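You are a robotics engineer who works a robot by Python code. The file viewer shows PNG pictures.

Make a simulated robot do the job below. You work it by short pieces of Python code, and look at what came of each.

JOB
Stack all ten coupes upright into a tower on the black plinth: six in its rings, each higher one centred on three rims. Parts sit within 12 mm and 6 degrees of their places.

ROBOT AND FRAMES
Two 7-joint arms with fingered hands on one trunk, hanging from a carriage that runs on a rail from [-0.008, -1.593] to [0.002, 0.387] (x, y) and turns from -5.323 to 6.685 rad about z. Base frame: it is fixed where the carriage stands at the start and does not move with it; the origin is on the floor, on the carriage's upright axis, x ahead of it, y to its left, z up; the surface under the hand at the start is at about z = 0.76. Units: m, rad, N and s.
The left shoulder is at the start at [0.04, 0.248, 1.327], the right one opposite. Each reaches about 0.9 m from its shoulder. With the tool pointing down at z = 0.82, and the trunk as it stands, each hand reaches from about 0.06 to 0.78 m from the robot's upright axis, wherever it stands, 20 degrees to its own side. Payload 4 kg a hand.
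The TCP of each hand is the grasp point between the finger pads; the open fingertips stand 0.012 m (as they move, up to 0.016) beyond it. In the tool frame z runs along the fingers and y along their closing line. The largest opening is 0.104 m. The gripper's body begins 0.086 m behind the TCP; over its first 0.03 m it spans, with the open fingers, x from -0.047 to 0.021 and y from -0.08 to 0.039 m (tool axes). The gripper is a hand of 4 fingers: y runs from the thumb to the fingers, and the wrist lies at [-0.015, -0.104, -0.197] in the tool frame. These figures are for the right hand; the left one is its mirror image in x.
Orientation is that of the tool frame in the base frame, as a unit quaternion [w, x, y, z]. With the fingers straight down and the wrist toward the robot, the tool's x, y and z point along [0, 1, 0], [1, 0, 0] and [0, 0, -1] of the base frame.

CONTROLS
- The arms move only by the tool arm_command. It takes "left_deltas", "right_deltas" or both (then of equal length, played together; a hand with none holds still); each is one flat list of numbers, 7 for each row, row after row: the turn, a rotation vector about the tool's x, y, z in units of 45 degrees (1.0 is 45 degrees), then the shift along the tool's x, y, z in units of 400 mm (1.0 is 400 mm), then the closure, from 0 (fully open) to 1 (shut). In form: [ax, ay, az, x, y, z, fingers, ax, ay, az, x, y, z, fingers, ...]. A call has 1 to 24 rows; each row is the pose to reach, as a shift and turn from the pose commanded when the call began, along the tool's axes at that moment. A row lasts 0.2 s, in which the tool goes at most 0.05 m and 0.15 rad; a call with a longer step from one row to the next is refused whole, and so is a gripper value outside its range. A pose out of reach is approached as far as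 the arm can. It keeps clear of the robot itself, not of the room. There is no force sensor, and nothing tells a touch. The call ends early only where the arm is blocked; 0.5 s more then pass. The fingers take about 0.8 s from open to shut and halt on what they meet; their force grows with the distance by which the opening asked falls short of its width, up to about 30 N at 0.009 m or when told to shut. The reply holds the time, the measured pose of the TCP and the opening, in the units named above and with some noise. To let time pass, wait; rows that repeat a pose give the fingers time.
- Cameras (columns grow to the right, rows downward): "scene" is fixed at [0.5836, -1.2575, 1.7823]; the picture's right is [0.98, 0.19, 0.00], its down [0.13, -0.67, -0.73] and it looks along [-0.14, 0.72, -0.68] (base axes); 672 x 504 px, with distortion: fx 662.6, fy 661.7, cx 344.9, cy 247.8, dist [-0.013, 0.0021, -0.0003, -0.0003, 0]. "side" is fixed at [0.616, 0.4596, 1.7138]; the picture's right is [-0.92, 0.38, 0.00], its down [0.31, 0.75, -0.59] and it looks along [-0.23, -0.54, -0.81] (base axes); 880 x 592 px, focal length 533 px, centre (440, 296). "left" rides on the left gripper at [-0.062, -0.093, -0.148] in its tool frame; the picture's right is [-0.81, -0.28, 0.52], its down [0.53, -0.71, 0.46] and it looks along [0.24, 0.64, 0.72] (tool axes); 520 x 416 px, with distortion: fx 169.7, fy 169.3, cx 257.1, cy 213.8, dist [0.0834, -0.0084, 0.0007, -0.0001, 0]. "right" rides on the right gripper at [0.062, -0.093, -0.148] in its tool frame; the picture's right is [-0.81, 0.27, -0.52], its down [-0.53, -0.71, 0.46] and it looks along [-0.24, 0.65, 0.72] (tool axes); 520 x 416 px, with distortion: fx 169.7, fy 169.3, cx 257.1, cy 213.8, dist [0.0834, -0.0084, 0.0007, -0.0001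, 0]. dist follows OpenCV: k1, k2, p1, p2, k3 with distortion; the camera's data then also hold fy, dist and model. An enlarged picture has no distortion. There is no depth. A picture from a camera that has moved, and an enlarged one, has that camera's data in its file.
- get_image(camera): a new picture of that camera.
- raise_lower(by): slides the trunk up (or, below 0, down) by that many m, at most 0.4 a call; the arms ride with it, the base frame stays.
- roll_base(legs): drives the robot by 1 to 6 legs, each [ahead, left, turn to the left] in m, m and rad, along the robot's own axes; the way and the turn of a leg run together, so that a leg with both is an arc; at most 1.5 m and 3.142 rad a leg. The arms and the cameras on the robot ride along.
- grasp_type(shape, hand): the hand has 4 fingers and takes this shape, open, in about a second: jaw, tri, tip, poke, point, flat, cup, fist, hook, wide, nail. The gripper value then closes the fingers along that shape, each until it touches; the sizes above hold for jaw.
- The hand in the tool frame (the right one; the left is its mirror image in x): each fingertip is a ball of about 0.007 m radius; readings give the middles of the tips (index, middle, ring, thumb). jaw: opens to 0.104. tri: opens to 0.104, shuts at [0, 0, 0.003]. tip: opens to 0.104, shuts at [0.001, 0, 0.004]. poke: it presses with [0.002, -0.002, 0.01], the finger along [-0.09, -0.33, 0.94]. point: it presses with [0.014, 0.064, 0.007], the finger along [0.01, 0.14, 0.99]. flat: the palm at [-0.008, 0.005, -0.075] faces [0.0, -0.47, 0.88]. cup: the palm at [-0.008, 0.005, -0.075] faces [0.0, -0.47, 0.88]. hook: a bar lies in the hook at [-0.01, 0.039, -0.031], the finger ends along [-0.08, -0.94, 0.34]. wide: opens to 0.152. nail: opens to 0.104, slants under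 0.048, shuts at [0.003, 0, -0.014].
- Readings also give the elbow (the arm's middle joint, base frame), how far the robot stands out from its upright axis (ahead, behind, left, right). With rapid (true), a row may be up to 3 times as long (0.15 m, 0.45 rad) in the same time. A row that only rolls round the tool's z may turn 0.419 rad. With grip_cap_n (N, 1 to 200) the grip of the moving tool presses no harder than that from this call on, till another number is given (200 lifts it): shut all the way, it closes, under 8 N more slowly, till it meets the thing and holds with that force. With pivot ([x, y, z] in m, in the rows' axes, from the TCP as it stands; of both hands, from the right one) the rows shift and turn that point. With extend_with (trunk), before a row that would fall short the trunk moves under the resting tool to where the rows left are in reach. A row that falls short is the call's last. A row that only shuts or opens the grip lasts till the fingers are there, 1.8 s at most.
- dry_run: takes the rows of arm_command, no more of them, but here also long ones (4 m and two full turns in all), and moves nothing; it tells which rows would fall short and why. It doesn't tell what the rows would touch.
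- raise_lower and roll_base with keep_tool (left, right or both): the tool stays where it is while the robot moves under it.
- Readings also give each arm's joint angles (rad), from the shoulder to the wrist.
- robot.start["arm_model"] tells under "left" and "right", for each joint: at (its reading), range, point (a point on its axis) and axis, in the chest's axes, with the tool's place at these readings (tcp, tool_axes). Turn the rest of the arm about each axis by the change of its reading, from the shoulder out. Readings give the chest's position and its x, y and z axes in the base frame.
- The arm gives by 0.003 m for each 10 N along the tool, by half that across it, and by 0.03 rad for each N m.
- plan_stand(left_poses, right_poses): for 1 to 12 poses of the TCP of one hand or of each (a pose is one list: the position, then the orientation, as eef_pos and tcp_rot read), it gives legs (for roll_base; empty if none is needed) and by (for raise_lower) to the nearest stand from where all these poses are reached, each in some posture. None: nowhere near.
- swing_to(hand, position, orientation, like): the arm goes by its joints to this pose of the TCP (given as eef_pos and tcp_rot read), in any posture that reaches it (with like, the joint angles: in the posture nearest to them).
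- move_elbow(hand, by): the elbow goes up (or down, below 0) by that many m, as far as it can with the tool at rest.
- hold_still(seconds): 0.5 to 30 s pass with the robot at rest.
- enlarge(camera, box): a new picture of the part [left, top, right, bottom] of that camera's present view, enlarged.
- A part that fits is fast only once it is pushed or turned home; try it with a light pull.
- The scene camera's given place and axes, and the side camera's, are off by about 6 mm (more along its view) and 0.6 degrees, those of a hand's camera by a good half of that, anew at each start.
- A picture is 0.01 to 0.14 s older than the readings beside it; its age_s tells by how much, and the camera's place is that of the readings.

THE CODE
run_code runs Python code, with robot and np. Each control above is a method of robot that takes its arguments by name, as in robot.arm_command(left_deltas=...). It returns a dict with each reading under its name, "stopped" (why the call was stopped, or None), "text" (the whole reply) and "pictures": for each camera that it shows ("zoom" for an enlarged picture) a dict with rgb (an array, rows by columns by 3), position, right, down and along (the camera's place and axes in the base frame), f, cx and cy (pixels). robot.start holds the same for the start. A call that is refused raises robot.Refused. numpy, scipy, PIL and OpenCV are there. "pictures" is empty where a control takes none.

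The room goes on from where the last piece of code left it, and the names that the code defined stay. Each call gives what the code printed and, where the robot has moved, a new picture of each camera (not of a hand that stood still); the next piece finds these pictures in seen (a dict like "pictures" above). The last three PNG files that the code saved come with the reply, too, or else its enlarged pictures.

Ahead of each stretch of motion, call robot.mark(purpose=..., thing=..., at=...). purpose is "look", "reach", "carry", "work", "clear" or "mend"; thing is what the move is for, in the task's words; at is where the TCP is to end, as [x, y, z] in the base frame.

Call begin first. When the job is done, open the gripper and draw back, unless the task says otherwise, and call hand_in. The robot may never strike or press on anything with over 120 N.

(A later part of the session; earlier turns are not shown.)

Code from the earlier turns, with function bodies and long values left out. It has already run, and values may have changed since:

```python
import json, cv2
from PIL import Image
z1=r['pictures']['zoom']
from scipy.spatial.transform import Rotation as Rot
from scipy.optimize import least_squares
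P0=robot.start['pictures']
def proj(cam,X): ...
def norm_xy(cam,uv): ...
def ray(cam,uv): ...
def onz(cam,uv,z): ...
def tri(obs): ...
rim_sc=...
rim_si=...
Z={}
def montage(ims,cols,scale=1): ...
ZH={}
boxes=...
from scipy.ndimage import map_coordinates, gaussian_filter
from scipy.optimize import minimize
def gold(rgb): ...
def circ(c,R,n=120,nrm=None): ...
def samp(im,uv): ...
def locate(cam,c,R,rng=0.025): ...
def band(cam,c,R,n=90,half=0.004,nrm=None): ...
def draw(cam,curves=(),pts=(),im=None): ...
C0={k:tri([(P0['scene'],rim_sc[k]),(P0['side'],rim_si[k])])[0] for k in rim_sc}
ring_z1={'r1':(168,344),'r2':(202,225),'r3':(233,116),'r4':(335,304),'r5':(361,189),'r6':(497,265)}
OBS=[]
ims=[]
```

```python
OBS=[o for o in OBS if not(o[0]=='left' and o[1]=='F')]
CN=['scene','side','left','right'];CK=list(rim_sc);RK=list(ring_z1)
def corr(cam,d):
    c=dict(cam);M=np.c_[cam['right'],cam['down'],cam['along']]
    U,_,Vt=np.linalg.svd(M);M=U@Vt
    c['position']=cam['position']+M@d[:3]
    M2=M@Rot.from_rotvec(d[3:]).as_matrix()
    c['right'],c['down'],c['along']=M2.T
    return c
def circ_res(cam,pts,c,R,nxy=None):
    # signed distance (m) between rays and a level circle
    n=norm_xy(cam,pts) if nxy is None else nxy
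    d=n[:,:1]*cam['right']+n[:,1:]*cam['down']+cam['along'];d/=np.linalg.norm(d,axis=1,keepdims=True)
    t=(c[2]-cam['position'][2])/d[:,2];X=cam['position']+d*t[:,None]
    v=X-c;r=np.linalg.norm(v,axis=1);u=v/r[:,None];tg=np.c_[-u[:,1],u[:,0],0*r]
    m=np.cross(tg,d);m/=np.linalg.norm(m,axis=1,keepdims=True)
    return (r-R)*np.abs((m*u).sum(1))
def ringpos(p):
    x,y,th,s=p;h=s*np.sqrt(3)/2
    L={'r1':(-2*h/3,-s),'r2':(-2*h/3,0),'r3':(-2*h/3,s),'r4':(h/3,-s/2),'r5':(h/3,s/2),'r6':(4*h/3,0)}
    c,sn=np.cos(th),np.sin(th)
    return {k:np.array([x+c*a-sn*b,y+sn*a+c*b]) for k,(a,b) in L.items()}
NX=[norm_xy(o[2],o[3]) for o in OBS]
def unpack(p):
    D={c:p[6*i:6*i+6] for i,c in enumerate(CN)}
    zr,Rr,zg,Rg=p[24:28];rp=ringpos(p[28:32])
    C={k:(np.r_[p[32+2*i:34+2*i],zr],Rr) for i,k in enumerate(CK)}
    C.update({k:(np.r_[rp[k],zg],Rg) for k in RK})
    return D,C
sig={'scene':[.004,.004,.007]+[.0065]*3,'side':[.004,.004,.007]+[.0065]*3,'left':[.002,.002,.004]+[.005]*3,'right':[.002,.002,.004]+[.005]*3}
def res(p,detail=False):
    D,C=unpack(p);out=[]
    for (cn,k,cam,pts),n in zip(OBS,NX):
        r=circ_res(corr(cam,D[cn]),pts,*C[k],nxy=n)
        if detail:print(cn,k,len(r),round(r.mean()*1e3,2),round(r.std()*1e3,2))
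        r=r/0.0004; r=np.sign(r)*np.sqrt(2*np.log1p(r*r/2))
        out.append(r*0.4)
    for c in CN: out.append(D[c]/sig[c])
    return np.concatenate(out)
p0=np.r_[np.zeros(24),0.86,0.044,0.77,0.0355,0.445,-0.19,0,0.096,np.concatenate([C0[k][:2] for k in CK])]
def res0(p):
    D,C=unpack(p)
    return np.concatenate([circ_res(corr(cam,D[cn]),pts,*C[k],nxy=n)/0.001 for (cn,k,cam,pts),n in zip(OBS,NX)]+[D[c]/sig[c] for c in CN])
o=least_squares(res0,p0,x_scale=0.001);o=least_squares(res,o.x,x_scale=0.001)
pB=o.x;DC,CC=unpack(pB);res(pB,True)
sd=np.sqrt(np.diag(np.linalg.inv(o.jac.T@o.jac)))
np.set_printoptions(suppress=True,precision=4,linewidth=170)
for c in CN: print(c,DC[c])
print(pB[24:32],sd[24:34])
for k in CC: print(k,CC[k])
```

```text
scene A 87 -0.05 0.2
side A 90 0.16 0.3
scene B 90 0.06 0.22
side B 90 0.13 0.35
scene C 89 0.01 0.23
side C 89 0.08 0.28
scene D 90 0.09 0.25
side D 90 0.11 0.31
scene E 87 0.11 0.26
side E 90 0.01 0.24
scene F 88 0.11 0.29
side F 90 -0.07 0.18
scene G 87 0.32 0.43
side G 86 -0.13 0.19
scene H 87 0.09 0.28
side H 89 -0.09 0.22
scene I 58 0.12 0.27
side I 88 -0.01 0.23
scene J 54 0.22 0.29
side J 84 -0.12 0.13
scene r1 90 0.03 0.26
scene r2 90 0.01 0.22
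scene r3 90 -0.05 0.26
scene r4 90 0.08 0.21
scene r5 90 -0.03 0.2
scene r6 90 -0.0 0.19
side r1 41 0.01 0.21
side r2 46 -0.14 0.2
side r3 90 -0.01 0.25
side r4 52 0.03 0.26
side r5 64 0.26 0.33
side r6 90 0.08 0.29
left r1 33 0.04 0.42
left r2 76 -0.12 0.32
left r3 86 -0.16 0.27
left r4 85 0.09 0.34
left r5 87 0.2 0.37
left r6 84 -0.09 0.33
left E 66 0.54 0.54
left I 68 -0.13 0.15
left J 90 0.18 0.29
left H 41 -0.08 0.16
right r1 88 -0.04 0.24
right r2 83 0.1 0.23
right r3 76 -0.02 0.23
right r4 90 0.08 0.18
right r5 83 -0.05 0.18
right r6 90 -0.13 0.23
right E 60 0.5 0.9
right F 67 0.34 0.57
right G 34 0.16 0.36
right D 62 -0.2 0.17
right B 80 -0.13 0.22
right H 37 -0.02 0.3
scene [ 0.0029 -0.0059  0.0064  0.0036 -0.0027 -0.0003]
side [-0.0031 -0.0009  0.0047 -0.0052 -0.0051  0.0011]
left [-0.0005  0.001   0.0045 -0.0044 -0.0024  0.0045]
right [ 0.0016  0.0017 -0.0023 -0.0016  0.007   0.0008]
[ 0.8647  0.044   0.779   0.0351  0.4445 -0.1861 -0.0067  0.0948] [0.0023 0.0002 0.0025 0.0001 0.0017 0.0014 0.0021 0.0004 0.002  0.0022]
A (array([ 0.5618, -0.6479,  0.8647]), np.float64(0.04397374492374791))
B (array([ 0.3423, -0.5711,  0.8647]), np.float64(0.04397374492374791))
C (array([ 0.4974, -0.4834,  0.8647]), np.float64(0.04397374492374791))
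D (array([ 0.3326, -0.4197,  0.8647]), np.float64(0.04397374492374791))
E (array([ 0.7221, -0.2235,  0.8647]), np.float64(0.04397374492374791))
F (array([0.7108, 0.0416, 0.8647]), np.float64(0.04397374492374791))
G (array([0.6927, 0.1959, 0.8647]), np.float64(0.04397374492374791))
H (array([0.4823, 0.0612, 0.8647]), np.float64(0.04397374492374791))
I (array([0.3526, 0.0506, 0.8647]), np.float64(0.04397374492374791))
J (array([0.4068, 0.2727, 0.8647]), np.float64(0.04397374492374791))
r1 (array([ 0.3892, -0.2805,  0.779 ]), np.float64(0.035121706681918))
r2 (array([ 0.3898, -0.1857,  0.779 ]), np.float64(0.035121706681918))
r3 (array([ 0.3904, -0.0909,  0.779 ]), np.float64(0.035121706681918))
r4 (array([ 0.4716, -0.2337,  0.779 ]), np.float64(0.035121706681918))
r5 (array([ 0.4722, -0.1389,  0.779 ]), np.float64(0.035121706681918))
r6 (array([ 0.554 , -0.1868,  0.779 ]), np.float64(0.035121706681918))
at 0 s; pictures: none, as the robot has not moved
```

```python
def cc(cn,cam): return corr(cam,DC[cn])
def onaxis(cam,uv,c):
    d=ray(cam,uv)[0];p=cam['position']
    t=np.dot(c[:2]-p[:2],d[:2])/np.dot(d[:2],d[:2]);X=p+t*d
    return X[2],np.linalg.norm(X[:2]-c[:2])
for cn,k,uv,S in [('left','E',(284,341.5),ZH),('left','J',(366,193),ZH),('right','F',(269,318),ZH),('right','E',(183,281),ZH),('right','H',(76,336),ZH),('scene','A',(317,382),Z),('scene','E',(293,385),Z),('scene','B',(355,385),Z)]:
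    print(cn,k,onaxis(cc(cn,S[cn,k]),uv,CC[k][0]))
def coupe_curves(c,zt=0.760):
    x,y=c[:2];cs=[circ([x,y,c[2]],0.044),circ([x,y,zt],0.032),circ([x,y,zt+0.003],0.032)]
    return cs
ims=[]
for cn,k,S in [('left','J',ZH),('right','F',ZH),('left','E',ZH),('scene','H',Z)]:
    cam=cc(cn,S[cn,k]);s=1.8
    cam2=dict(cam);cam2['rgb']=np.clip(cv2.resize(cam['rgb'],None,fx=s,fy=s,interpolation=cv2.INTER_CUBIC)*1.4,0,255).astype(np.uint8)
    for a in('f','cx','cy'):cam2[a]=cam[a]*s
    ims.append(draw(cam2,coupe_curves(CC[k][0])[:2])[:750,:936])
Image.fromarray(montage(ims,2,1)).save('m1.png')
```

```text
left E (np.float64(0.7648422076839401), np.float64(0.0002325932724123105))
left J (np.float64(0.7644916937882122), np.float64(0.000720936039581848))
right F (np.float64(0.7649051738764485), np.float64(0.0003077463281648637))
right E (np.float64(0.7646844280162262), np.float64(0.0005596381836376156))
right H (np.float64(0.7656860513047445), np.float64(0.0002890742820801464))
scene A (np.float64(0.7635453179911393), np.float64(0.000150704166791171))
scene E (np.float64(0.7646545104029514), np.float64(0.0003058279908118847))
scene B (np.float64(0.7640767913683681), np.float64(0.000632125857530329))
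at 0 s; pictures: m1.png
```

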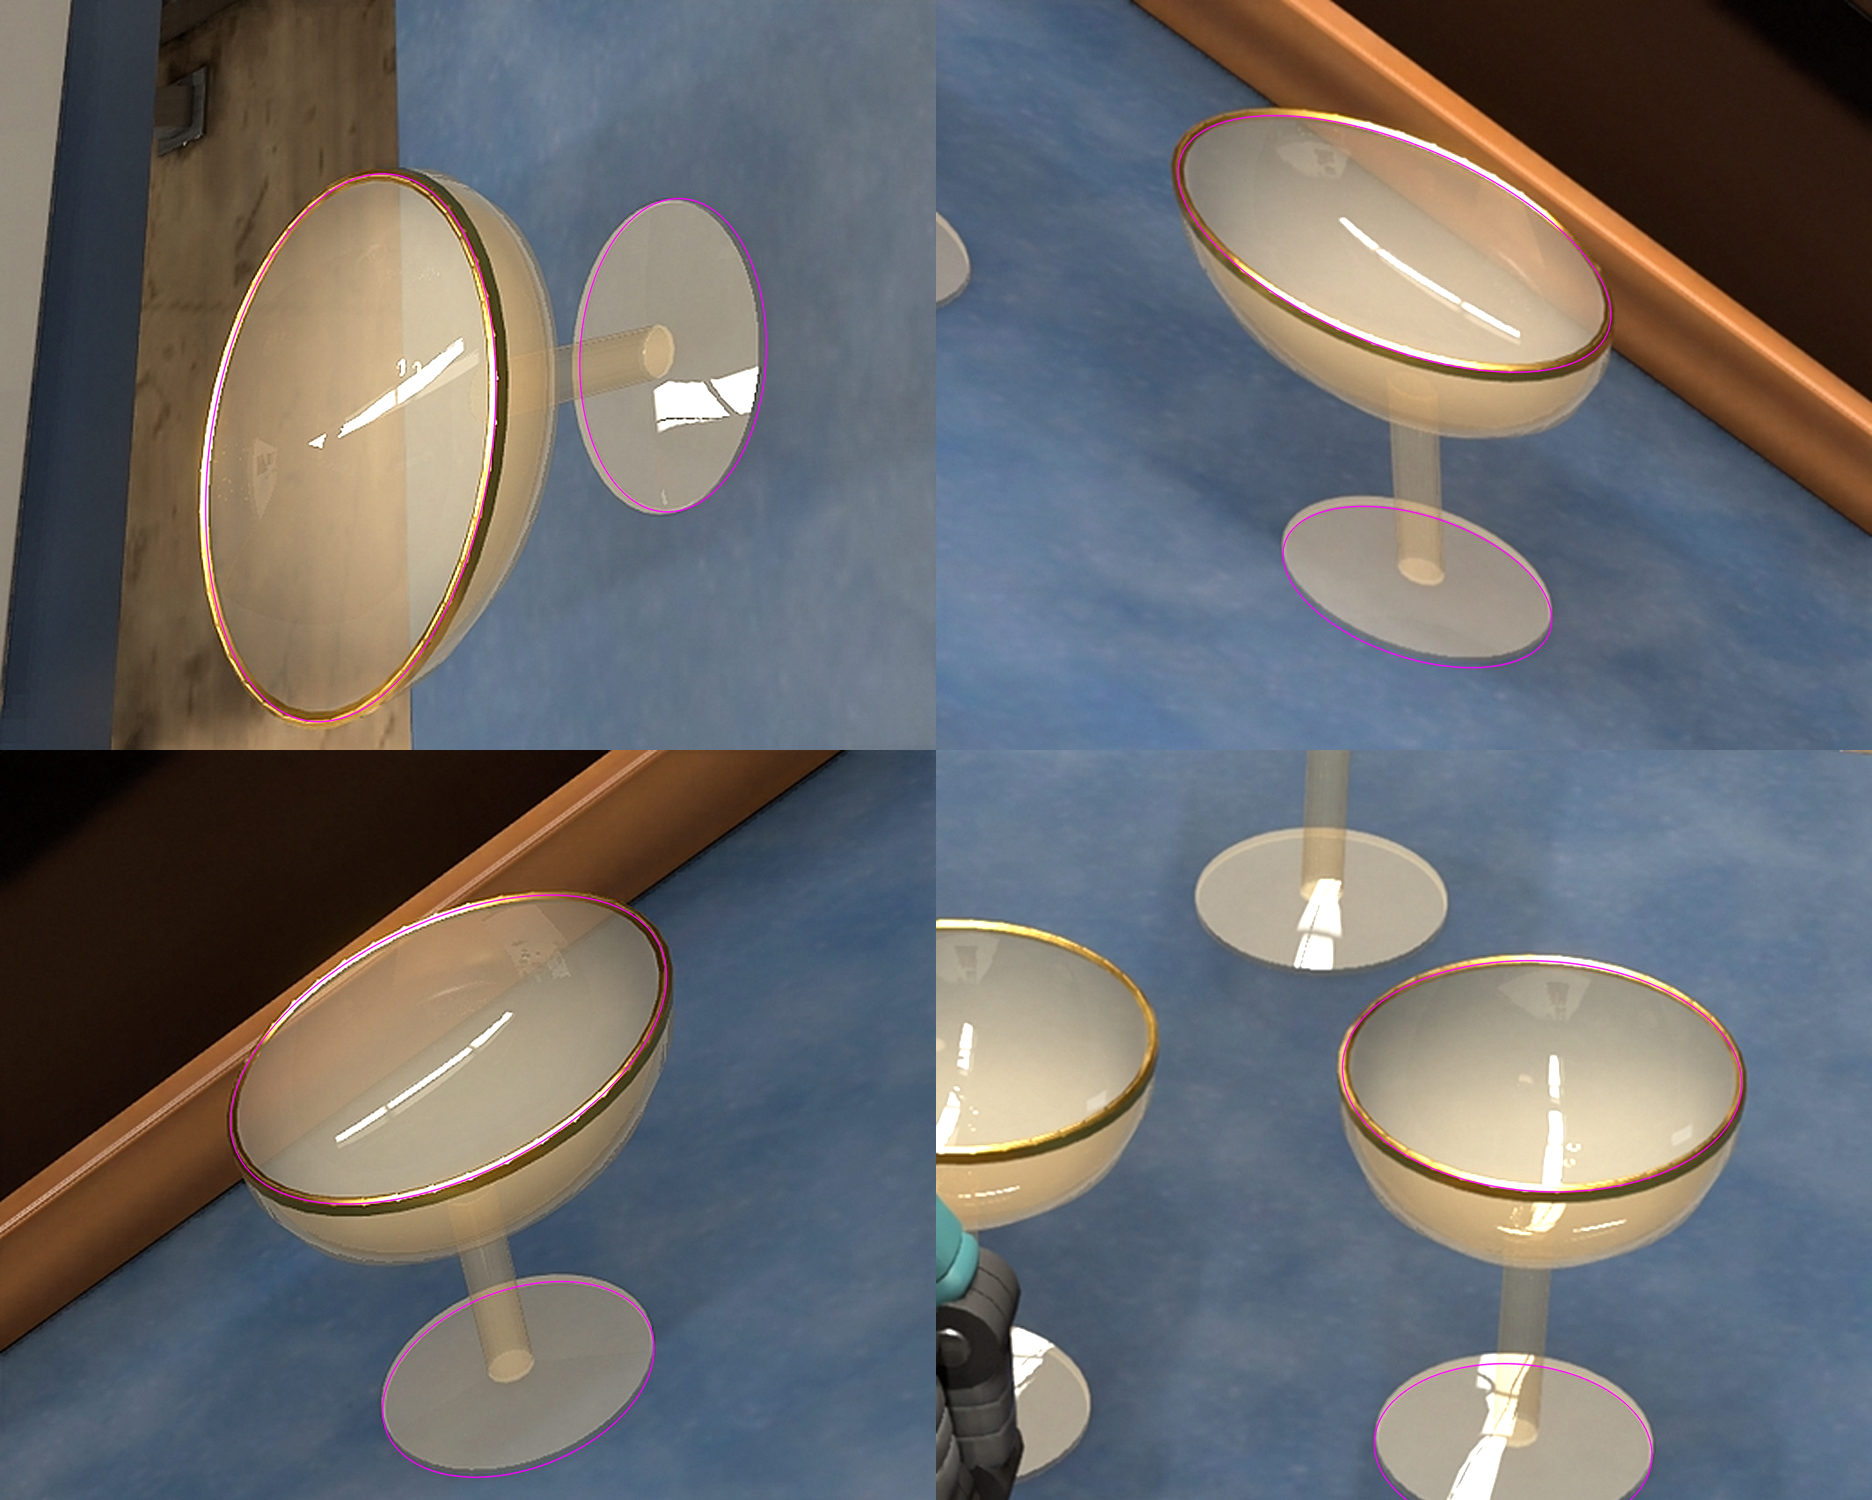

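```python
AM=robot.start['arm_model']
def fk(h,q,full=False):
    m=AM[h];R=np.eye(3);t=np.zeros(3);pts=[]
    for a,p,q0,qi in zip(m['axis'],m['point'],m['at'],q):
        a=np.array(a)/np.linalg.norm(a);p=np.array(p)
        pts.append(R@p+t)
        Ri=Rot.from_rotvec(a*(qi-q0)).as_matrix();ti=p-Ri@p
        t=R@ti+t;R=R@Ri
    T=np.array(m['tool_axes']).T
    out=(R@np.array(m['tcp'])+t,R@T)
    return out+(np.array(pts),) if full else out
RD=np.array([[0,1,0],[1,0,0],[0,0,-1.]]).T
def Rpsi(deg): return Rot.from_euler('z',deg,degrees=True).as_matrix()@RD
def quat(R):
    q=Rot.from_matrix(R).as_quat();return [q[3],q[0],q[1],q[2]]
def q2R(q): return Rot.from_quat([q[1],q[2],q[3],q[0]]).as_matrix()
def ik(h,p,R,q0,chest=1.3275):
    rg=np.array(AM[h]['range']);mid=rg.mean(1);hw=(rg[:,1]-rg[:,0])/2
    def f(q):
        P,M=fk(h,q)
        return np.r_[(P+[0,0,chest]-p)*100,Rot.from_matrix(M@R.T).as_rotvec()*30,0.05*(q-q0),0.3*((q-mid)/hw)**5]
    o=least_squares(f,np.clip(q0,rg[:,0]+1e-3,rg[:,1]-1e-3),bounds=(rg[:,0],rg[:,1]))
    P,M,pts=fk(h,o.x,True)
    return o.x,np.linalg.norm(P+[0,0,chest]-p),pts+[0,0,chest]
T={k:CC[k][0].copy() for k in CC}
T['t1']=(T['r1']+T['r2']+T['r4'])/3;T['t2']=(T['r2']+T['r3']+T['r5'])/3;T['t3']=(T['r4']+T['r5']+T['r6'])/3;T['top']=(T['t1']+T['t2']+T['t3'])/3
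for h,k,z,psis in [('left','H',.857,[-60,-30,0]),('left','I',.857,[-60,-30,0]),('left','J',.857,[-30,0]),('left','F',.857,[-30,0]),('left','F',1.0,[-30,0]),('left','G',.857,[-30,0]),('left','r5',.872,[-60,-30]),('left','r2',.872,[-60,-30]),('left','r3',.872,[0,15,30]),('left','r3',1.0,[0,15,30]),('left','r6',.872,[-90]),('left','t3',1.0,[-60,-30]),('left','t2',1.0,[-60,0,30]),('left','top',1.12,[-60,-30]),
  ('right','A',.857,[-30,0]),('right','B',.857,[-30,0]),('right','C',.857,[0,30]),('right','D',.857,[-30,0,30]),('right','E',.857,[0,30]),('right','r4',.872,[30]),('right','r6',.872,[75,90]),('right','r6',1.0,[90]),('right','r1',.872,[-30,-15]),('right','r1',1.0,[-30,-15]),('right','t1',1.0,[-30,-15]),('right','t1',1.11,[-30,-15]),('right','top',1.12,[0,30,60])]:
    for ps in psis:
        q,e,pts=ik(h,np.r_[T[k][:2],z],Rpsi(ps),np.array(AM[h]['at']))
        print(h,k,z,ps,np.round(q,2),round(e,4),'elbow',np.round(pts[3],2))
# plinth overlay
ims=[]
for cn,S in [('left',ZH),('right',ZH)]:
    r=robot.enlarge(camera=cn,box=[420,245,520,325] if cn=='left' else [0,180,90,252])['pictures']['zoom']
    cam=cc(cn,r);s=1.8
    cam2=dict(cam);cam2['rgb']=np.clip(cv2.resize(cam['rgb'],None,fx=s,fy=s,interpolation=cv2.INTER_CUBIC)*1.3,0,255).astype(np.uint8)
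    for a in('f','cx','cy'):cam2[a]=cam[a]*s
    k='r2' if cn=='left' else 'r3'
    ims.append(draw(cam2,[circ(np.r_[T[k][:2],0.776],0.034)]))
Image.fromarray(montage(ims,2,1)).save('m1.png')
r=robot.get_image(camera='side');print(r['text'])
```

```text
left H 0.857 -60 [ 0.37  0.48 -0.77  1.69  0.82 -1.02 -0.38] 0.0 elbow [0.17 0.38 1.06]
left H 0.857 -30 [ 0.35  0.5  -0.87  1.81  0.35 -1.03  0.4 ] 0.0 elbow [0.16 0.38 1.06]
left H 0.857 0 [ 0.27  0.35 -0.84  1.81 -0.07 -1.3   0.91] 0.0 elbow [0.14 0.34 1.03]
left I 0.857 -60 [ 0.28  0.73 -1.01  2.07  0.6  -0.91  0.02] 0.0 elbow [0.13 0.45 1.08]
left I 0.857 -30 [ 0.15  0.65 -1.    2.13  0.09 -1.1   0.66] 0.0 elbow [0.1  0.42 1.06]
left I 0.857 0 [-0.13  0.33 -0.81  2.1  -0.36 -1.35  0.88] 0.0 elbow [0.02 0.33 1.01]
left J 0.857 -30 [ 0.19  1.24 -0.89  2.05  0.62 -0.57  0.48] 0.0 elbow [0.08 0.55 1.21]
left J 0.857 0 [-0.08  1.03 -0.6   2.13  0.18 -0.97  1.02] 0.0 elbow [0.05 0.52 1.14]
left F 0.857 -30 [ 0.95  0.04 -0.97  0.61  0.84 -0.7  -0.1 ] 0.0 elbow [0.32 0.24 1.15]
left F 0.857 0 [ 0.96  0.02 -1.12  0.69  0.4  -0.85  0.83] 0.0 elbow [0.31 0.23 1.15]
left F 1.0 -30 [ 0.99  0.17 -0.83  1.03  0.72 -1.08  0.06] 0.0 elbow [0.32 0.28 1.17]
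left F 1.0 0 [ 1.02  0.14 -0.97  1.08  0.41 -1.21  0.77] 0.0 elbow [0.33 0.27 1.17]
left G 0.857 -30 [ 0.72  0.29 -0.55  0.93  0.78 -0.88 -0.38] 0.0 elbow [0.27 0.33 1.11]
left G 0.857 0 [ 0.69  0.31 -0.69  1.07  0.33 -0.93  0.5 ] 0.0 elbow [0.26 0.33 1.1 ]
left r5 0.872 -60 [ 0.68  0.13 -1.18  1.42  0.64 -0.96  0.06] 0.0 elbow [0.25 0.26 1.08]
left r5 0.872 -30 [ 0.66  0.09 -1.26  1.48  0.22 -1.13  0.78] 0.0 elbow [0.25 0.25 1.08]
left r2 0.872 -60 [ 0.64  0.09 -1.32  1.55  0.46 -1.02  0.3 ] 0.0 elbow [0.24 0.25 1.07]
left r2 0.872 -30 [ 0.61  0.02 -1.39  1.56  0.1  -1.25  0.95] 0.0 elbow [0.23 0.22 1.07]
left r3 0.872 0 [ 0.25  0.05 -1.09  1.75 -0.33 -1.51  1.09] 0.0 elbow [0.13 0.24 1.02]
left r3 0.872 15 [ 0.2  -0.06 -1.05  1.67 -0.48 -1.63  1.25] 0.0 elbow [0.12 0.2  1.01]
left r3 0.872 30 [ 0.19 -0.16 -1.02  1.56 -0.58 -1.75  1.43] 0.0 elbow [0.11 0.17 1.02]
left r3 1.0 0 [ 0.21 -0.13 -0.95  1.96 -0.43 -1.78  0.8 ] 0.0 elbow [0.12 0.18 1.02]
left r3 1.0 15 [ 0.17 -0.23 -0.94  1.88 -0.62 -1.86  0.95] 0.0 elbow [0.11 0.15 1.02]
left r3 1.0 30 [ 0.17 -0.32 -0.93  1.78 -0.76 -1.95  1.13] 0.0001 elbow [0.11 0.12 1.03]
left r6 0.872 -90 [ 1.06 -0.31 -1.35  0.4   1.64 -0.9  -1.13] 0.0003 elbow [0.31 0.12 1.19]
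left t3 1.0 -60 [ 1.    0.04 -1.25  1.42  0.83 -1.09  0.2 ] 0.0 elbow [0.32 0.23 1.16]
left t3 1.0 -30 [ 1.04 -0.   -1.37  1.47  0.53 -1.27  0.9 ] 0.0 elbow [0.32 0.22 1.17]
left t2 1.0 -60 [ 0.82  0.21 -1.2   1.82  0.67 -1.25  0.31] 0.0 elbow [0.28 0.29 1.11]
left t2 1.0 0 [ 1.35  0.01 -1.75  1.76  0.69 -1.59  1.82] 0.0 elbow [0.36 0.22 1.25]
left t2 1.0 30 [ 0.44 -0.33 -1.03  1.55 -0.47 -2.01  1.36] 0.0001 elbow [0.18 0.12 1.06]
left top 1.12 -60 [ 1.22  0.09 -1.27  1.68  0.97 -1.28  0.44] 0.0 elbow [0.35 0.25 1.22]
left top 1.12 -30 [ 1.42  0.04 -1.47  1.71  0.85 -1.41  1.15] 0.0 elbow [0.36 0.23 1.28]
right A 0.857 -30 [ 0.33  0.68  0.1   1.02  0.5  -0.87  0.15] 0.0 elbow [ 0.15 -0.45  1.1 ]
right A 0.857 0 [ 0.46  0.69  0.18  0.78  0.93 -0.94 -0.75] 0.0 elbow [ 0.18 -0.46  1.12]
right B 0.857 -30 [-0.44  0.32  0.63  1.9   0.45 -1.03  0.09] 0.0 elbow [-0.07 -0.37  1.04]
right B 0.857 0 [-0.43  0.41  0.69  1.77  0.93 -1.09 -0.59] 0.0 elbow [-0.06 -0.4   1.06]
right C 0.857 0 [-0.11  0.73  0.09  1.62  0.76 -0.9  -0.04] 0.0 elbow [ 0.04 -0.47  1.08]
right C 0.857 30 [ 0.01  0.72  0.11  1.42  1.18 -1.07 -0.83] 0.0 elbow [ 0.07 -0.47  1.09]
right D 0.857 -30 [-0.6   0.2   0.33  2.21  0.08 -1.07  0.44] 0.0 elbow [-0.11 -0.32  1.05]
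right D 0.857 0 [-0.58  0.21  0.47  2.14  0.6  -1.04 -0.31] 0.0 elbow [-0.11 -0.33  1.05]
right D 0.857 30 [-0.53  0.37  0.5   2.    1.02 -1.19 -0.86] 0.0 elbow [-0.09 -0.38  1.06]
right E 0.857 0 [ 0.72  0.18 -0.43  0.87  0.26 -0.88  0.26] 0.0 elbow [ 0.27 -0.29  1.1 ]
right E 0.857 30 [ 0.82  0.18 -0.32  0.66  0.72 -0.88 -0.63] 0.0 elbow [ 0.29 -0.3   1.13]
right r4 0.872 30 [-0.04  0.59 -0.26  1.93  0.64 -1.05 -0.14] 0.0 elbow [ 0.06 -0.42  1.05]
right r6 0.872 75 [ 0.47  0.46 -0.47  1.35  1.15 -1.29 -1.07] 0.0 elbow [ 0.2  -0.38  1.08]
right r6 0.872 90 [ 0.6   0.48 -0.6   1.22  1.31 -1.37 -1.32] 0.0 elbow [ 0.23 -0.38  1.1 ]
right r6 1.0 90 [ 0.79  0.66 -0.74  1.45  1.51 -1.43 -1.08] 0.0 elbow [ 0.25 -0.43  1.16]
right r1 0.872 -30 [-0.36  0.34 -0.18  2.21 -0.24 -1.34  0.88] 0.0 elbow [-0.04 -0.35  1.03]
right r1 0.872 -15 [-0.39  0.54 -0.18  2.22 -0.02 -1.21  0.77] 0.0 elbow [-0.04 -0.41  1.06]
right r1 1.0 -30 [ 0.26  1.16 -0.7   2.47  0.36 -1.64  1.55] 0.0001 elbow [ 0.1  -0.54  1.19]
right r1 1.0 -15 [-0.11  1.08 -0.31  2.48  0.35 -1.46  1.17] 0.0001 elbow [ 0.05 -0.53  1.17]
right t1 1.0 -30 [ 0.81  1.06 -1.24  2.37  0.44 -1.69  1.72] 0.0 elbow [ 0.18 -0.52  1.21]
right t1 1.0 -15 [ 0.26  0.98 -0.66  2.4   0.32 -1.57  1.23] 0.0001 elbow [ 0.11 -0.51  1.14]
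right t1 1.11 -30 [ 1.59  1.13 -1.66  2.46  0.9  -1.7   1.83] 0.0001 elbow [ 0.21 -0.53  1.33]
right t1 1.11 -15 [ 1.04  1.2  -1.1   2.49  0.79 -1.63  1.44] 0.0001 elbow [ 0.17 -0.54  1.27]
right top 1.12 0 [-0.75  2.25  0.68  2.4   1.04 -1.    1.61] 0.0 elbow [ 0.21 -0.49  1.47]
right top 1.12 30 [ 0.59  1.01 -0.54  2.34  1.01 -1.39  0.46] 0.0 elbow [ 0.17 -0.51  1.19]
right top 1.12 60 [ 0.59  0.98 -0.48  2.18  1.38 -1.36 -0.18] 0.0 elbow [ 0.17 -0.51  1.18]
taken
at 0 s; pictures: m1.png
```

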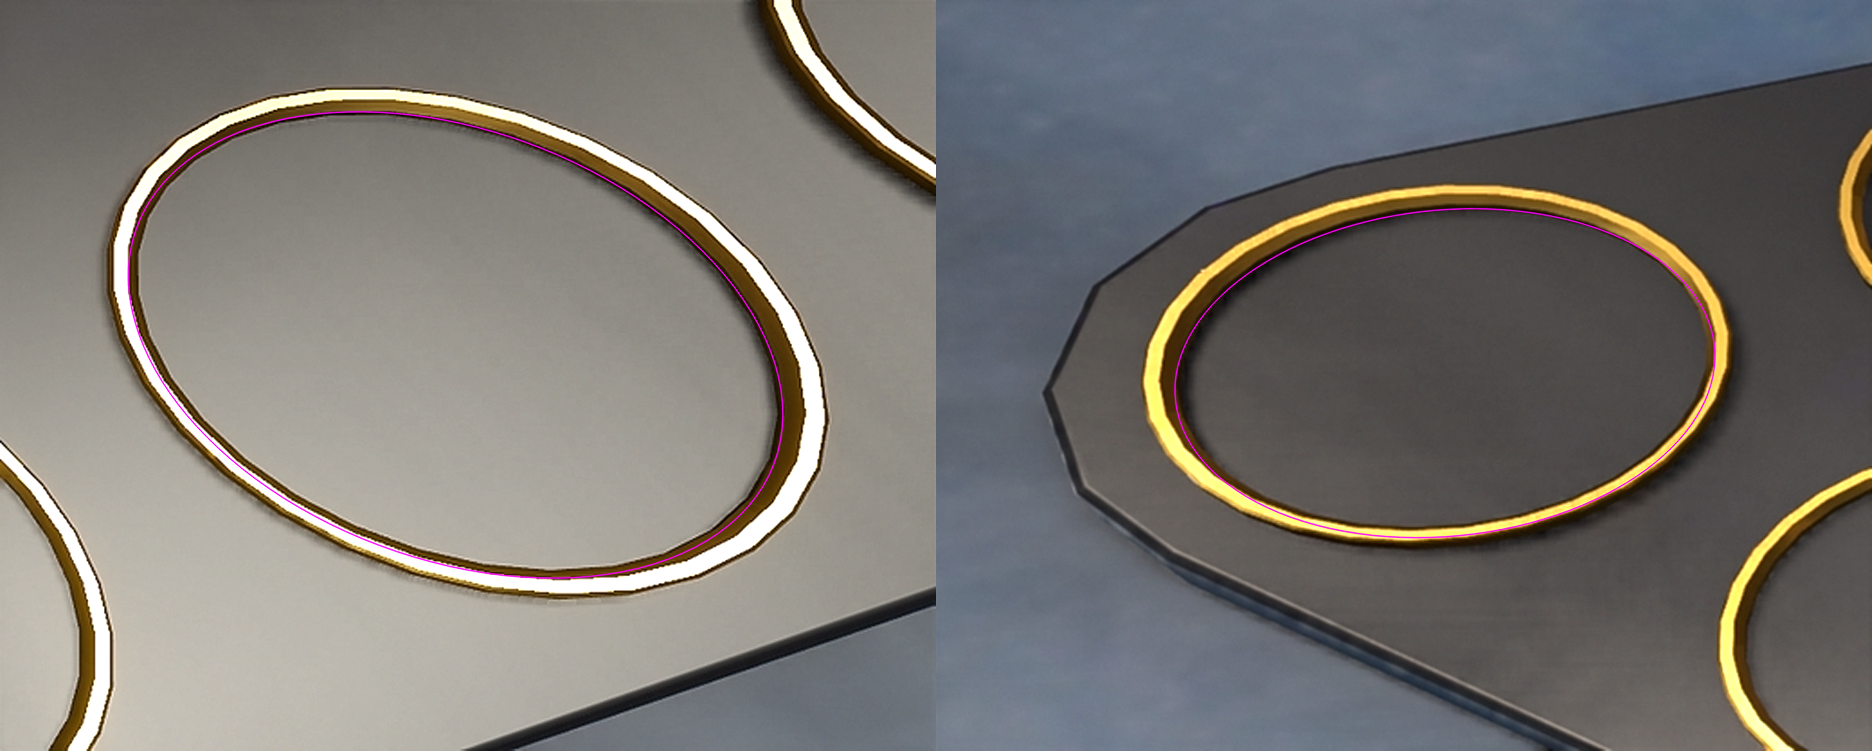

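```python
pz={}
pz['scene']=robot.enlarge(camera='scene',box=[395,232,459,280])['pictures']['zoom']
pz['side']=robot.enlarge(camera='side',box=[322,295,389,340])['pictures']['zoom']
pz['left']=robot.enlarge(camera='left',box=[338,175,408,231])['pictures']['zoom']
pz['right']=robot.enlarge(camera='right',box=[128,166,191,216])['pictures']['zoom']
for c in pz: print(c,pz[c]['rgb'].shape,pz[c]['f'])
def gam(im,g=0.6): return (255*(im/255.)**g).astype(np.uint8)
Image.fromarray(montage([gam(pz[c]['rgb']) for c in pz],2,1)).save('m1.png')
```

```text
scene (506, 672, 3) 6950.0
side (592, 880, 3) 7001.9
left (417, 520, 3) 1288.0
right (417, 520, 3) 1436.3
at 0 s; pictures: m1.png
```

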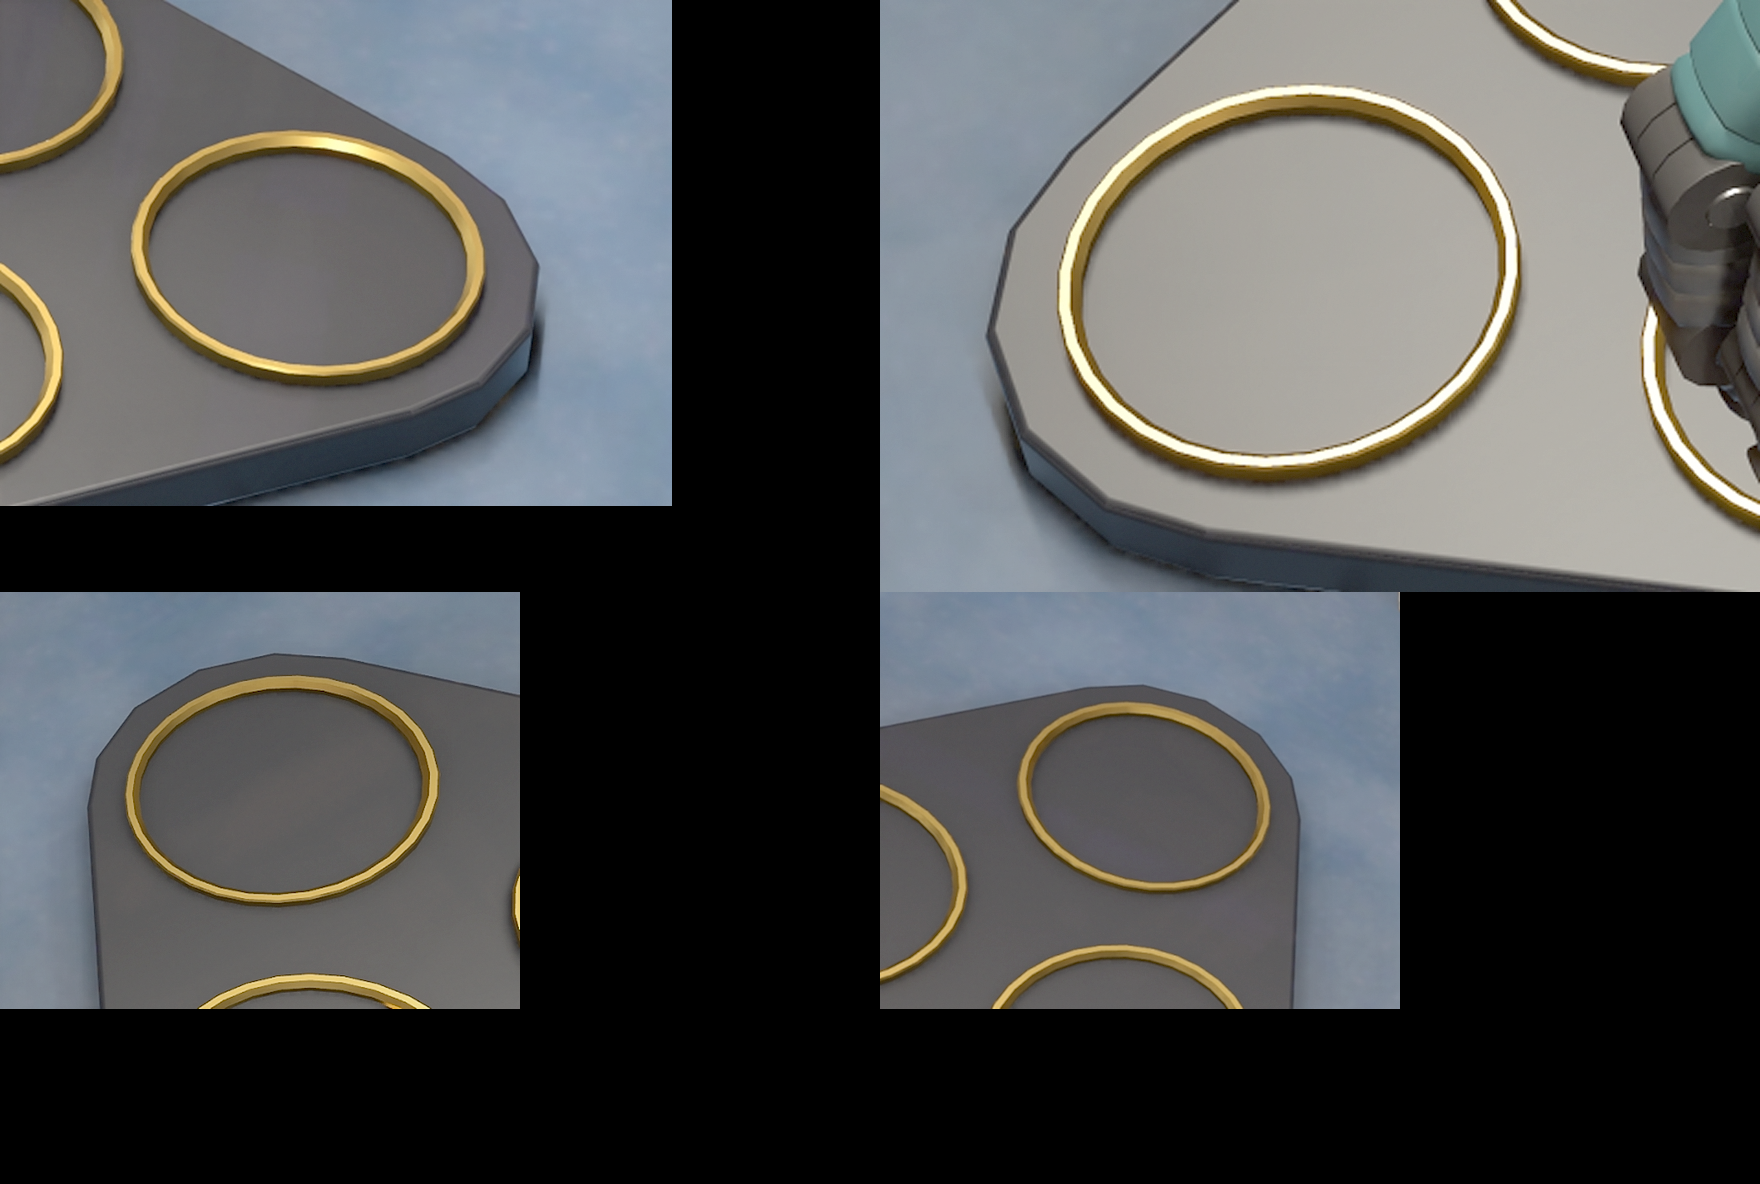

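```python
V={'scene':[(410,409),(479,381),(526,328),(536,265),(502,200),(445,157)],'side':[(193,154),(135,232),(115,331),(148,428),(229,497),(326,528)],
'left':[(343,67),(275,62),(199,79),(136,117),(98,167),(90,216)],'right':[(418,228),(411,187),(378,143),(324,109),(262,93),(205,97)]}
for i in range(6):
    X,e=tri([(cc(c,pz[c]),V[c][i]) for c in V]);print(X,np.array(e)*1e3,np.linalg.norm(X[:2]-T['r6'][:2]))
X,e=tri([(cc(c,pz[c]),V[c][1]) for c in V]);print('bottom',onaxis(cc('scene',pz['scene']),(475,428),X))
X,e=tri([(cc(c,pz[c]),V[c][4]) for c in V]);print('bottom',onaxis(cc('side',pz['side']),(235,549),X))
# ring edges
for c,pts in [('scene',[(149,245),(466,268)]),('scene',[(132,245),(484,268)]),('side',[(203,280),(617,260)]),('side',[(179,280),(640,260)])]:
    print(c,[np.linalg.norm(onz(cc(c,pz[c]),p,0.779)[0,:2]-T['r6'][:2]) for p in pts])
print(r.keys())
```

```text
[ 0.5791 -0.2256  0.776 ] [0.3564 0.2413 0.1854 0.4649] 0.04616614831310486
[ 0.5921 -0.2147  0.7759] [0.3825 0.3413 0.2024 0.359 ] 0.047245656711684375
[ 0.6004 -0.197   0.7761] [0.0779 0.1827 0.0652 0.093 ] 0.04751169446124604
[ 0.6006 -0.1769  0.7759] [0.519  0.425  0.1505 0.5304] 0.04769650751401619
[ 0.5922 -0.1592  0.7764] [0.2885 0.4702 0.415  0.2574] 0.04715259714834281
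[ 0.5792 -0.1479  0.776 ] [0.1045 0.794  0.3345 0.5157] 0.0463889635887476
bottom (np.float64(0.7627963964160602), np.float64(0.0006159536954050166))
bottom (np.float64(0.7624813025648818), np.float64(0.0014333803867397719))
scene [np.float64(0.033110987920201465), np.float64(0.032788446155829896)]
scene [np.float64(0.03664965072884268), np.float64(0.03651295921708248)]
side [np.float64(0.032993020308559), np.float64(0.03297821765183048)]
side [np.float64(0.036826859830948036), np.float64(0.03664244005743801)]
dict_keys(['stopped', 'text', 'taken', 'pictures'])
at 0 s; pictures: none, as the robot has not moved
```

```python
from scipy.spatial.transform import Slerp
from scipy.interpolate import PchipInterpolator
ZT=0.761;ZP=0.776;ZR=0.8647;HC=0.1045
CMD={}
for h in('left','right'):
    CMD[h]=[np.array(AM[h]['tcp'])*0.5+0.5*(np.array(robot.start[h+'_eef_pos'])-[0,0,1.327])+[0,0,1.327],
            Rot.from_matrix(np.array(AM[h]['tool_axes']).T).as_matrix(),0.0]
LAST={}
def report(r,hs):
    LAST.update({k:v for k,v in r.items() if k!='pictures'})
    if r.get('stopped'): print('STOPPED',r['stopped'],r['text'])
    for h in hs:
        p=np.array(r[h+'_eef_pos']);R=q2R(r[h+'_tcp_rot'])
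        print(h,'t',r['time'],'pos',p,'err mm',np.round((p-CMD[h][0])*1e3,1),'rot err',np.round(Rot.from_matrix(R@CMD[h][1].T).as_rotvec(),3),'w',r[h+'_gripper_width'],'q',r[h+'_joint angles'],'chest',r['chest position'][2])
def rows_of(h,poses):
    p0,R0,_=CMD[h];out=[]
    for p,R,g in poses:
        out+=list(Rot.from_matrix(R0.T@R).as_rotvec()/(np.pi/4))+list(R0.T@(np.array(p)-p0)/0.4)+[float(g)]
    return [float(x) for x in out]
def play(h,poses,dry=False,**kw):
    assert len(poses)<=24,len(poses)
    a={h+'_deltas':rows_of(h,poses)}
    if dry:
        r=robot.dry_run(**a);print('dry:',r['text']);return r
    r=robot.arm_command(**a,**kw)
    CMD[h]=[np.array(poses[-1][0],float),poses[-1][1],poses[-1][2]]
    report(r,[h]);return r
def path(h,wps,R1=None,g=None,vmax=0.22,amax=0.45,wmax=0.68,rot=(0.1,0.9),start=None):
    """wps: list of (point, blend radius); rounded corners, smooth speed profile"""
    p0,R0,g0=CMD[h] if start is None else start
    R1=R0 if R1 is None else R1;g=g0 if g is None else g
    P=[np.array(p0,float)]+[np.array(w[0],float) for w in wps];B=[0]+[w[1] for w in wps]
    pts=[P[0]]
    for i in range(1,len(P)-1):
        a=P[i-1]-P[i];b=P[i+1]-P[i];la=np.linalg.norm(a);lb=np.linalg.norm(b)
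        ra=min(B[i],la*(0.98 if i==1 else 0.5));rb=min(B[i],lb*(0.98 if i==len(P)-2 else 0.5))
        A=P[i]+a/la*ra;C=P[i]+b/lb*rb
        for t in np.linspace(0,1,30): pts.append((1-t)**2*A+2*t*(1-t)*P[i]+t*t*C)
    pts.append(P[-1]);pts=np.array(pts)
    s=np.r_[0,np.cumsum(np.linalg.norm(np.diff(pts,axis=0),axis=1)+1e-9)];L=s[-1]
    rv=Rot.from_matrix(R1@R0.T).as_rotvec();ang=np.linalg.norm(rv)
    S=np.linspace(0,L,400);ds=S[1]
    u=np.clip((S/L-rot[0])/(rot[1]-rot[0]),0,1);f=gaussian_filter(u,12,mode='nearest');f=(f-f[0])/(f[-1]-f[0])
    v=np.minimum(vmax,wmax/np.maximum(np.gradient(f,ds)*ang,1e-9))
    X=np.c_[[np.interp(S,s,pts[:,i]) for i in range(3)]].T
    tg=gaussian_filter(np.gradient(X,ds,axis=0),(6,0),mode='nearest');kap=np.linalg.norm(np.gradient(tg,ds,axis=0),axis=1)
    v=np.minimum(v,np.sqrt(0.9/np.maximum(kap,1e-6)))
    v[0]=v[-1]=0
    for i in range(1,400): v[i]=min(v[i],np.sqrt(v[i-1]**2+2*amax*ds))
    for i in range(398,-1,-1): v[i]=min(v[i],np.sqrt(v[i+1]**2+2*amax*0.7*ds))
    t=np.r_[0,np.cumsum(2*ds/(v[1:]+v[:-1]))];n=int(np.ceil(t[-1]/0.2))
    out=[]
    for tt in np.linspace(0,t[-1],n+1)[1:]:
        ss=np.interp(tt,t,S)
        out.append((np.array([np.interp(ss,s,pts[:,i]) for i in range(3)]),Rot.from_rotvec(rv*np.interp(ss,S,f)).as_matrix()@R0,g))
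    return out
def tcp_for(h,c,z,R,off=None):
    # coupe axis sits at tool x = -/+0.0012
    o=np.array([0.0012 if h=='left' else -0.0012,0,0]) if off is None else off
    return np.r_[c[:2],z]-R@o
R=Rpsi(-30);goal=tcp_for('left',T['H'],0.905,R)
robot.mark(purpose='reach',thing='coupe',at=list(map(float,tcp_for('left',T['H'],0.860,R))))
r=robot.grasp_type(shape='tri',hand='left');print(r['text'])
ps=path('left',[(goal+[0,0,0.04],0.04),(goal,0)],R,0,rot=(0,0.85));print(len(ps))
r=play('left',ps);print(r['text'])
```

```text
time: 0.9
left_eef_pos: [0.4591, -0.0048, 1.0116]
left_tcp_rot: [-0.001, 0.706, 0.708, 0.0]
left_gripper_width: 0.102
left_shape: tri
left_fingertips: [[-0.0078, 0.0576, 0.0035], [0.0088, 0.0584, 0.0046], [0.0253, -0.0077, -0.0517], [-0.0004, -0.0579, 0.0024]]
left_joint angles: [0.424, 0.147, -0.848, 2.019, -0.072, -1.763, 0.843]
left_elbow: [0.1926, 0.2732, 1.0395]
right_eef_pos: [0.3676, -0.3755, 1.0793]
right_tcp_rot: [-0.001, 0.705, 0.709, 0.0]
right_gripper_width: 0.1034
right_shape: jaw
right_fingertips: [[0.0062, 0.0585, 0.0037], [-0.0106, 0.0593, 0.0039], [-0.0284, 0.0591, 0.0], [0.0003, -0.0586, 0.0017]]
right_joint angles: [-0.597, 0.902, 0.628, 2.51, 0.89, -1.367, 0.44]
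right_elbow: [-0.0439, -0.5164, 1.1577]
trunk travel left (down, up): [-0.449, 0.314]
robot x, y, heading: [0.0008, -0.0014, 0.002]
stands out: [0.536, 0.118, 0.349, 0.595]
chest position: [0.0, 0.0014, 1.3278]
chest axes: [[1.0, 0.0, 0.0], [0.0, 1.0, 0.0], [0.0, 0.0, 1.0]]
7
left t 2.7 pos [0.4811 0.0602 0.9046] err mm [-0.6  0.  -0.4] rot err [ 0.002 -0.003  0.003] w 0.102 q [0.339, 0.489, -0.787, 1.915, 0.367, -1.169, 0.368] chest 1.3277
time: 2.7
left_eef_pos: [0.4811, 0.0602, 0.9046]
left_tcp_rot: [0.0, 0.865, 0.501, 0.002]
left_gripper_width: 0.102
left_shape: tri
left_fingertips: [[-0.0078, 0.0576, 0.0035], [0.0088, 0.0584, 0.0046], [0.0249, -0.008, -0.0552], [-0.0001, -0.0595, 0.0015]]
left_joint angles: [0.339, 0.489, -0.787, 1.915, 0.367, -1.169, 0.368]
left_elbow: [0.1569, 0.3813, 1.0537]
right_eef_pos: [0.3676, -0.3755, 1.0793]
right_tcp_rot: [-0.001, 0.705, 0.709, 0.0]
right_gripper_width: 0.1034
right_shape: jaw
right_fingertips: [[0.0062, 0.0585, 0.0037], [-0.0106, 0.0593, 0.0039], [-0.0284, 0.0591, 0.0], [0.0003, -0.0586, 0.0017]]
right_joint angles: [-0.597, 0.902, 0.628, 2.51, 0.892, -1.367, 0.44]
right_elbow: [-0.0439, -0.5164, 1.1577]
left joints allow a turn about the tool's z of: [3.491, -1.745]
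trunk travel left (down, up): [-0.449, 0.314]
robot x, y, heading: [0.0008, -0.0014, 0.002]
stands out: [0.556, 0.118, 0.459, 0.595]
chest position: [0.0, 0.0014, 1.3277]
chest axes: [[1.0, 0.0, 0.0], [0.0, 1.0, 0.0], [0.0, 0.0, 1.0]]
at 3 s; pictures: scene, left, side
```

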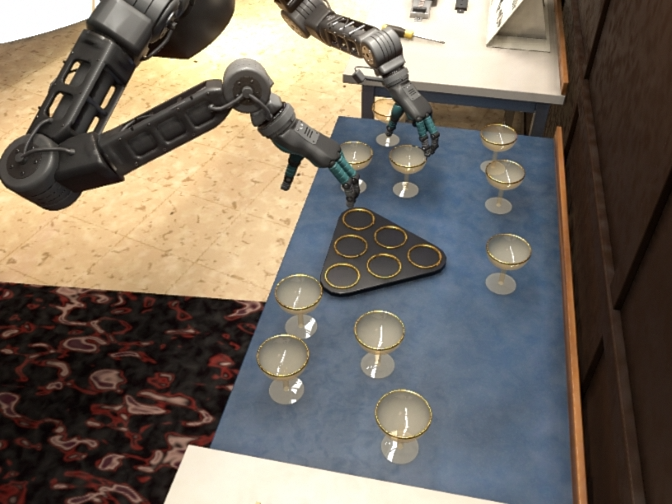

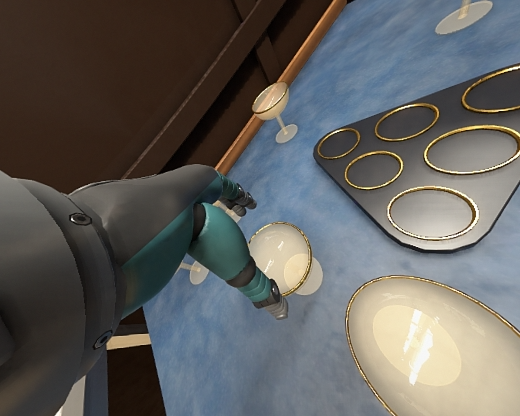

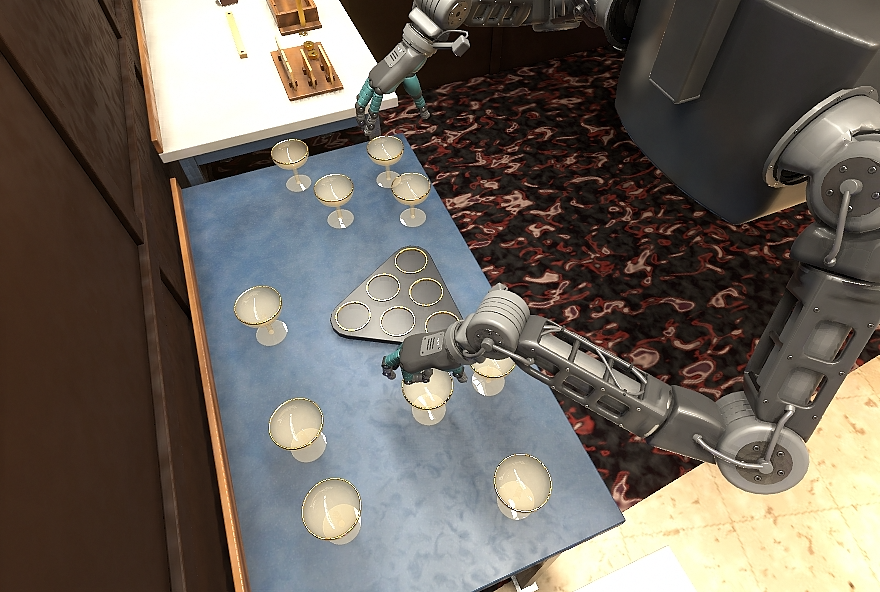

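```python
def zoom_at(cn,X,half,base=None):
    base=(seen[cn] if cn in ('left','right') else P0[cn]) if base is None else base
    b=cc(cn,base);X=np.array(X,float)
    S=X+half*np.array([[1,0,0],[-1,0,0],[0,1,0],[0,-1,0],[.7,.7,0],[-.7,.7,0],[.7,-.7,0],[-.7,-.7,0],[0,0,.6],[0,0,-.6]])
    uv=proj(b,S);H,W=base['rgb'].shape[:2]
    lo=uv.min(0);hi=uv.max(0);c=(lo+hi)/2;w=max(hi[0]-lo[0],(hi[1]-lo[1])*W/H);w=min(w,W);h=w*H/W
    l=np.clip(c[0]-w/2,0,W-w);t=np.clip(c[1]-h/2,0,H-h)
    return robot.enlarge(camera=cn,box=[int(l),int(t),int(l+w),int(t+h)])['pictures']['zoom']
def tips(h,r=None):
    r=LAST if r is None else r
    return np.array(r[h+'_eef_pos'])+np.array(r[h+'_fingertips'])@q2R(r[h+'_tcp_rot']).T
def ball(cam,X,r=0.007): return circ(X,r,40,nrm=np.array(X)-cam['position'])
ims=[]
zs=zoom_at('scene',[0.481,0.06,0.905],0.085);zi=zoom_at('side',[0.481,0.06,0.905],0.085)
zl=zoom_at('left',[0.481,0.06,0.895],0.075)
zr=robot.enlarge(camera='right',box=[0,60,60,160])['pictures']['zoom']
zsr=zoom_at('scene',[0.3676,-0.3755,1.10],0.085);zir=zoom_at('side',[0.3676,-0.3755,1.10],0.085)
for cn,z,h in [('scene',zs,'left'),('side',zi,'left'),('left',zl,'left'),('scene',zsr,'right'),('side',zir,'right')]:
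    cam=cc(cn,z);ims.append(draw(cam,[ball(cam,X) for X in tips(h)]+[circ(T['H'],0.044)],im=gam(z['rgb'],0.7)))
Image.fromarray(montage(ims[:2]+ims[3:],2,1)).save('m1.png')
Image.fromarray(cv2.resize(ims[2],None,fx=2,fy=2,interpolation=cv2.INTER_CUBIC)).save('m2.png')
```

```text
at 3 s; pictures: m1.png, m2.png
```

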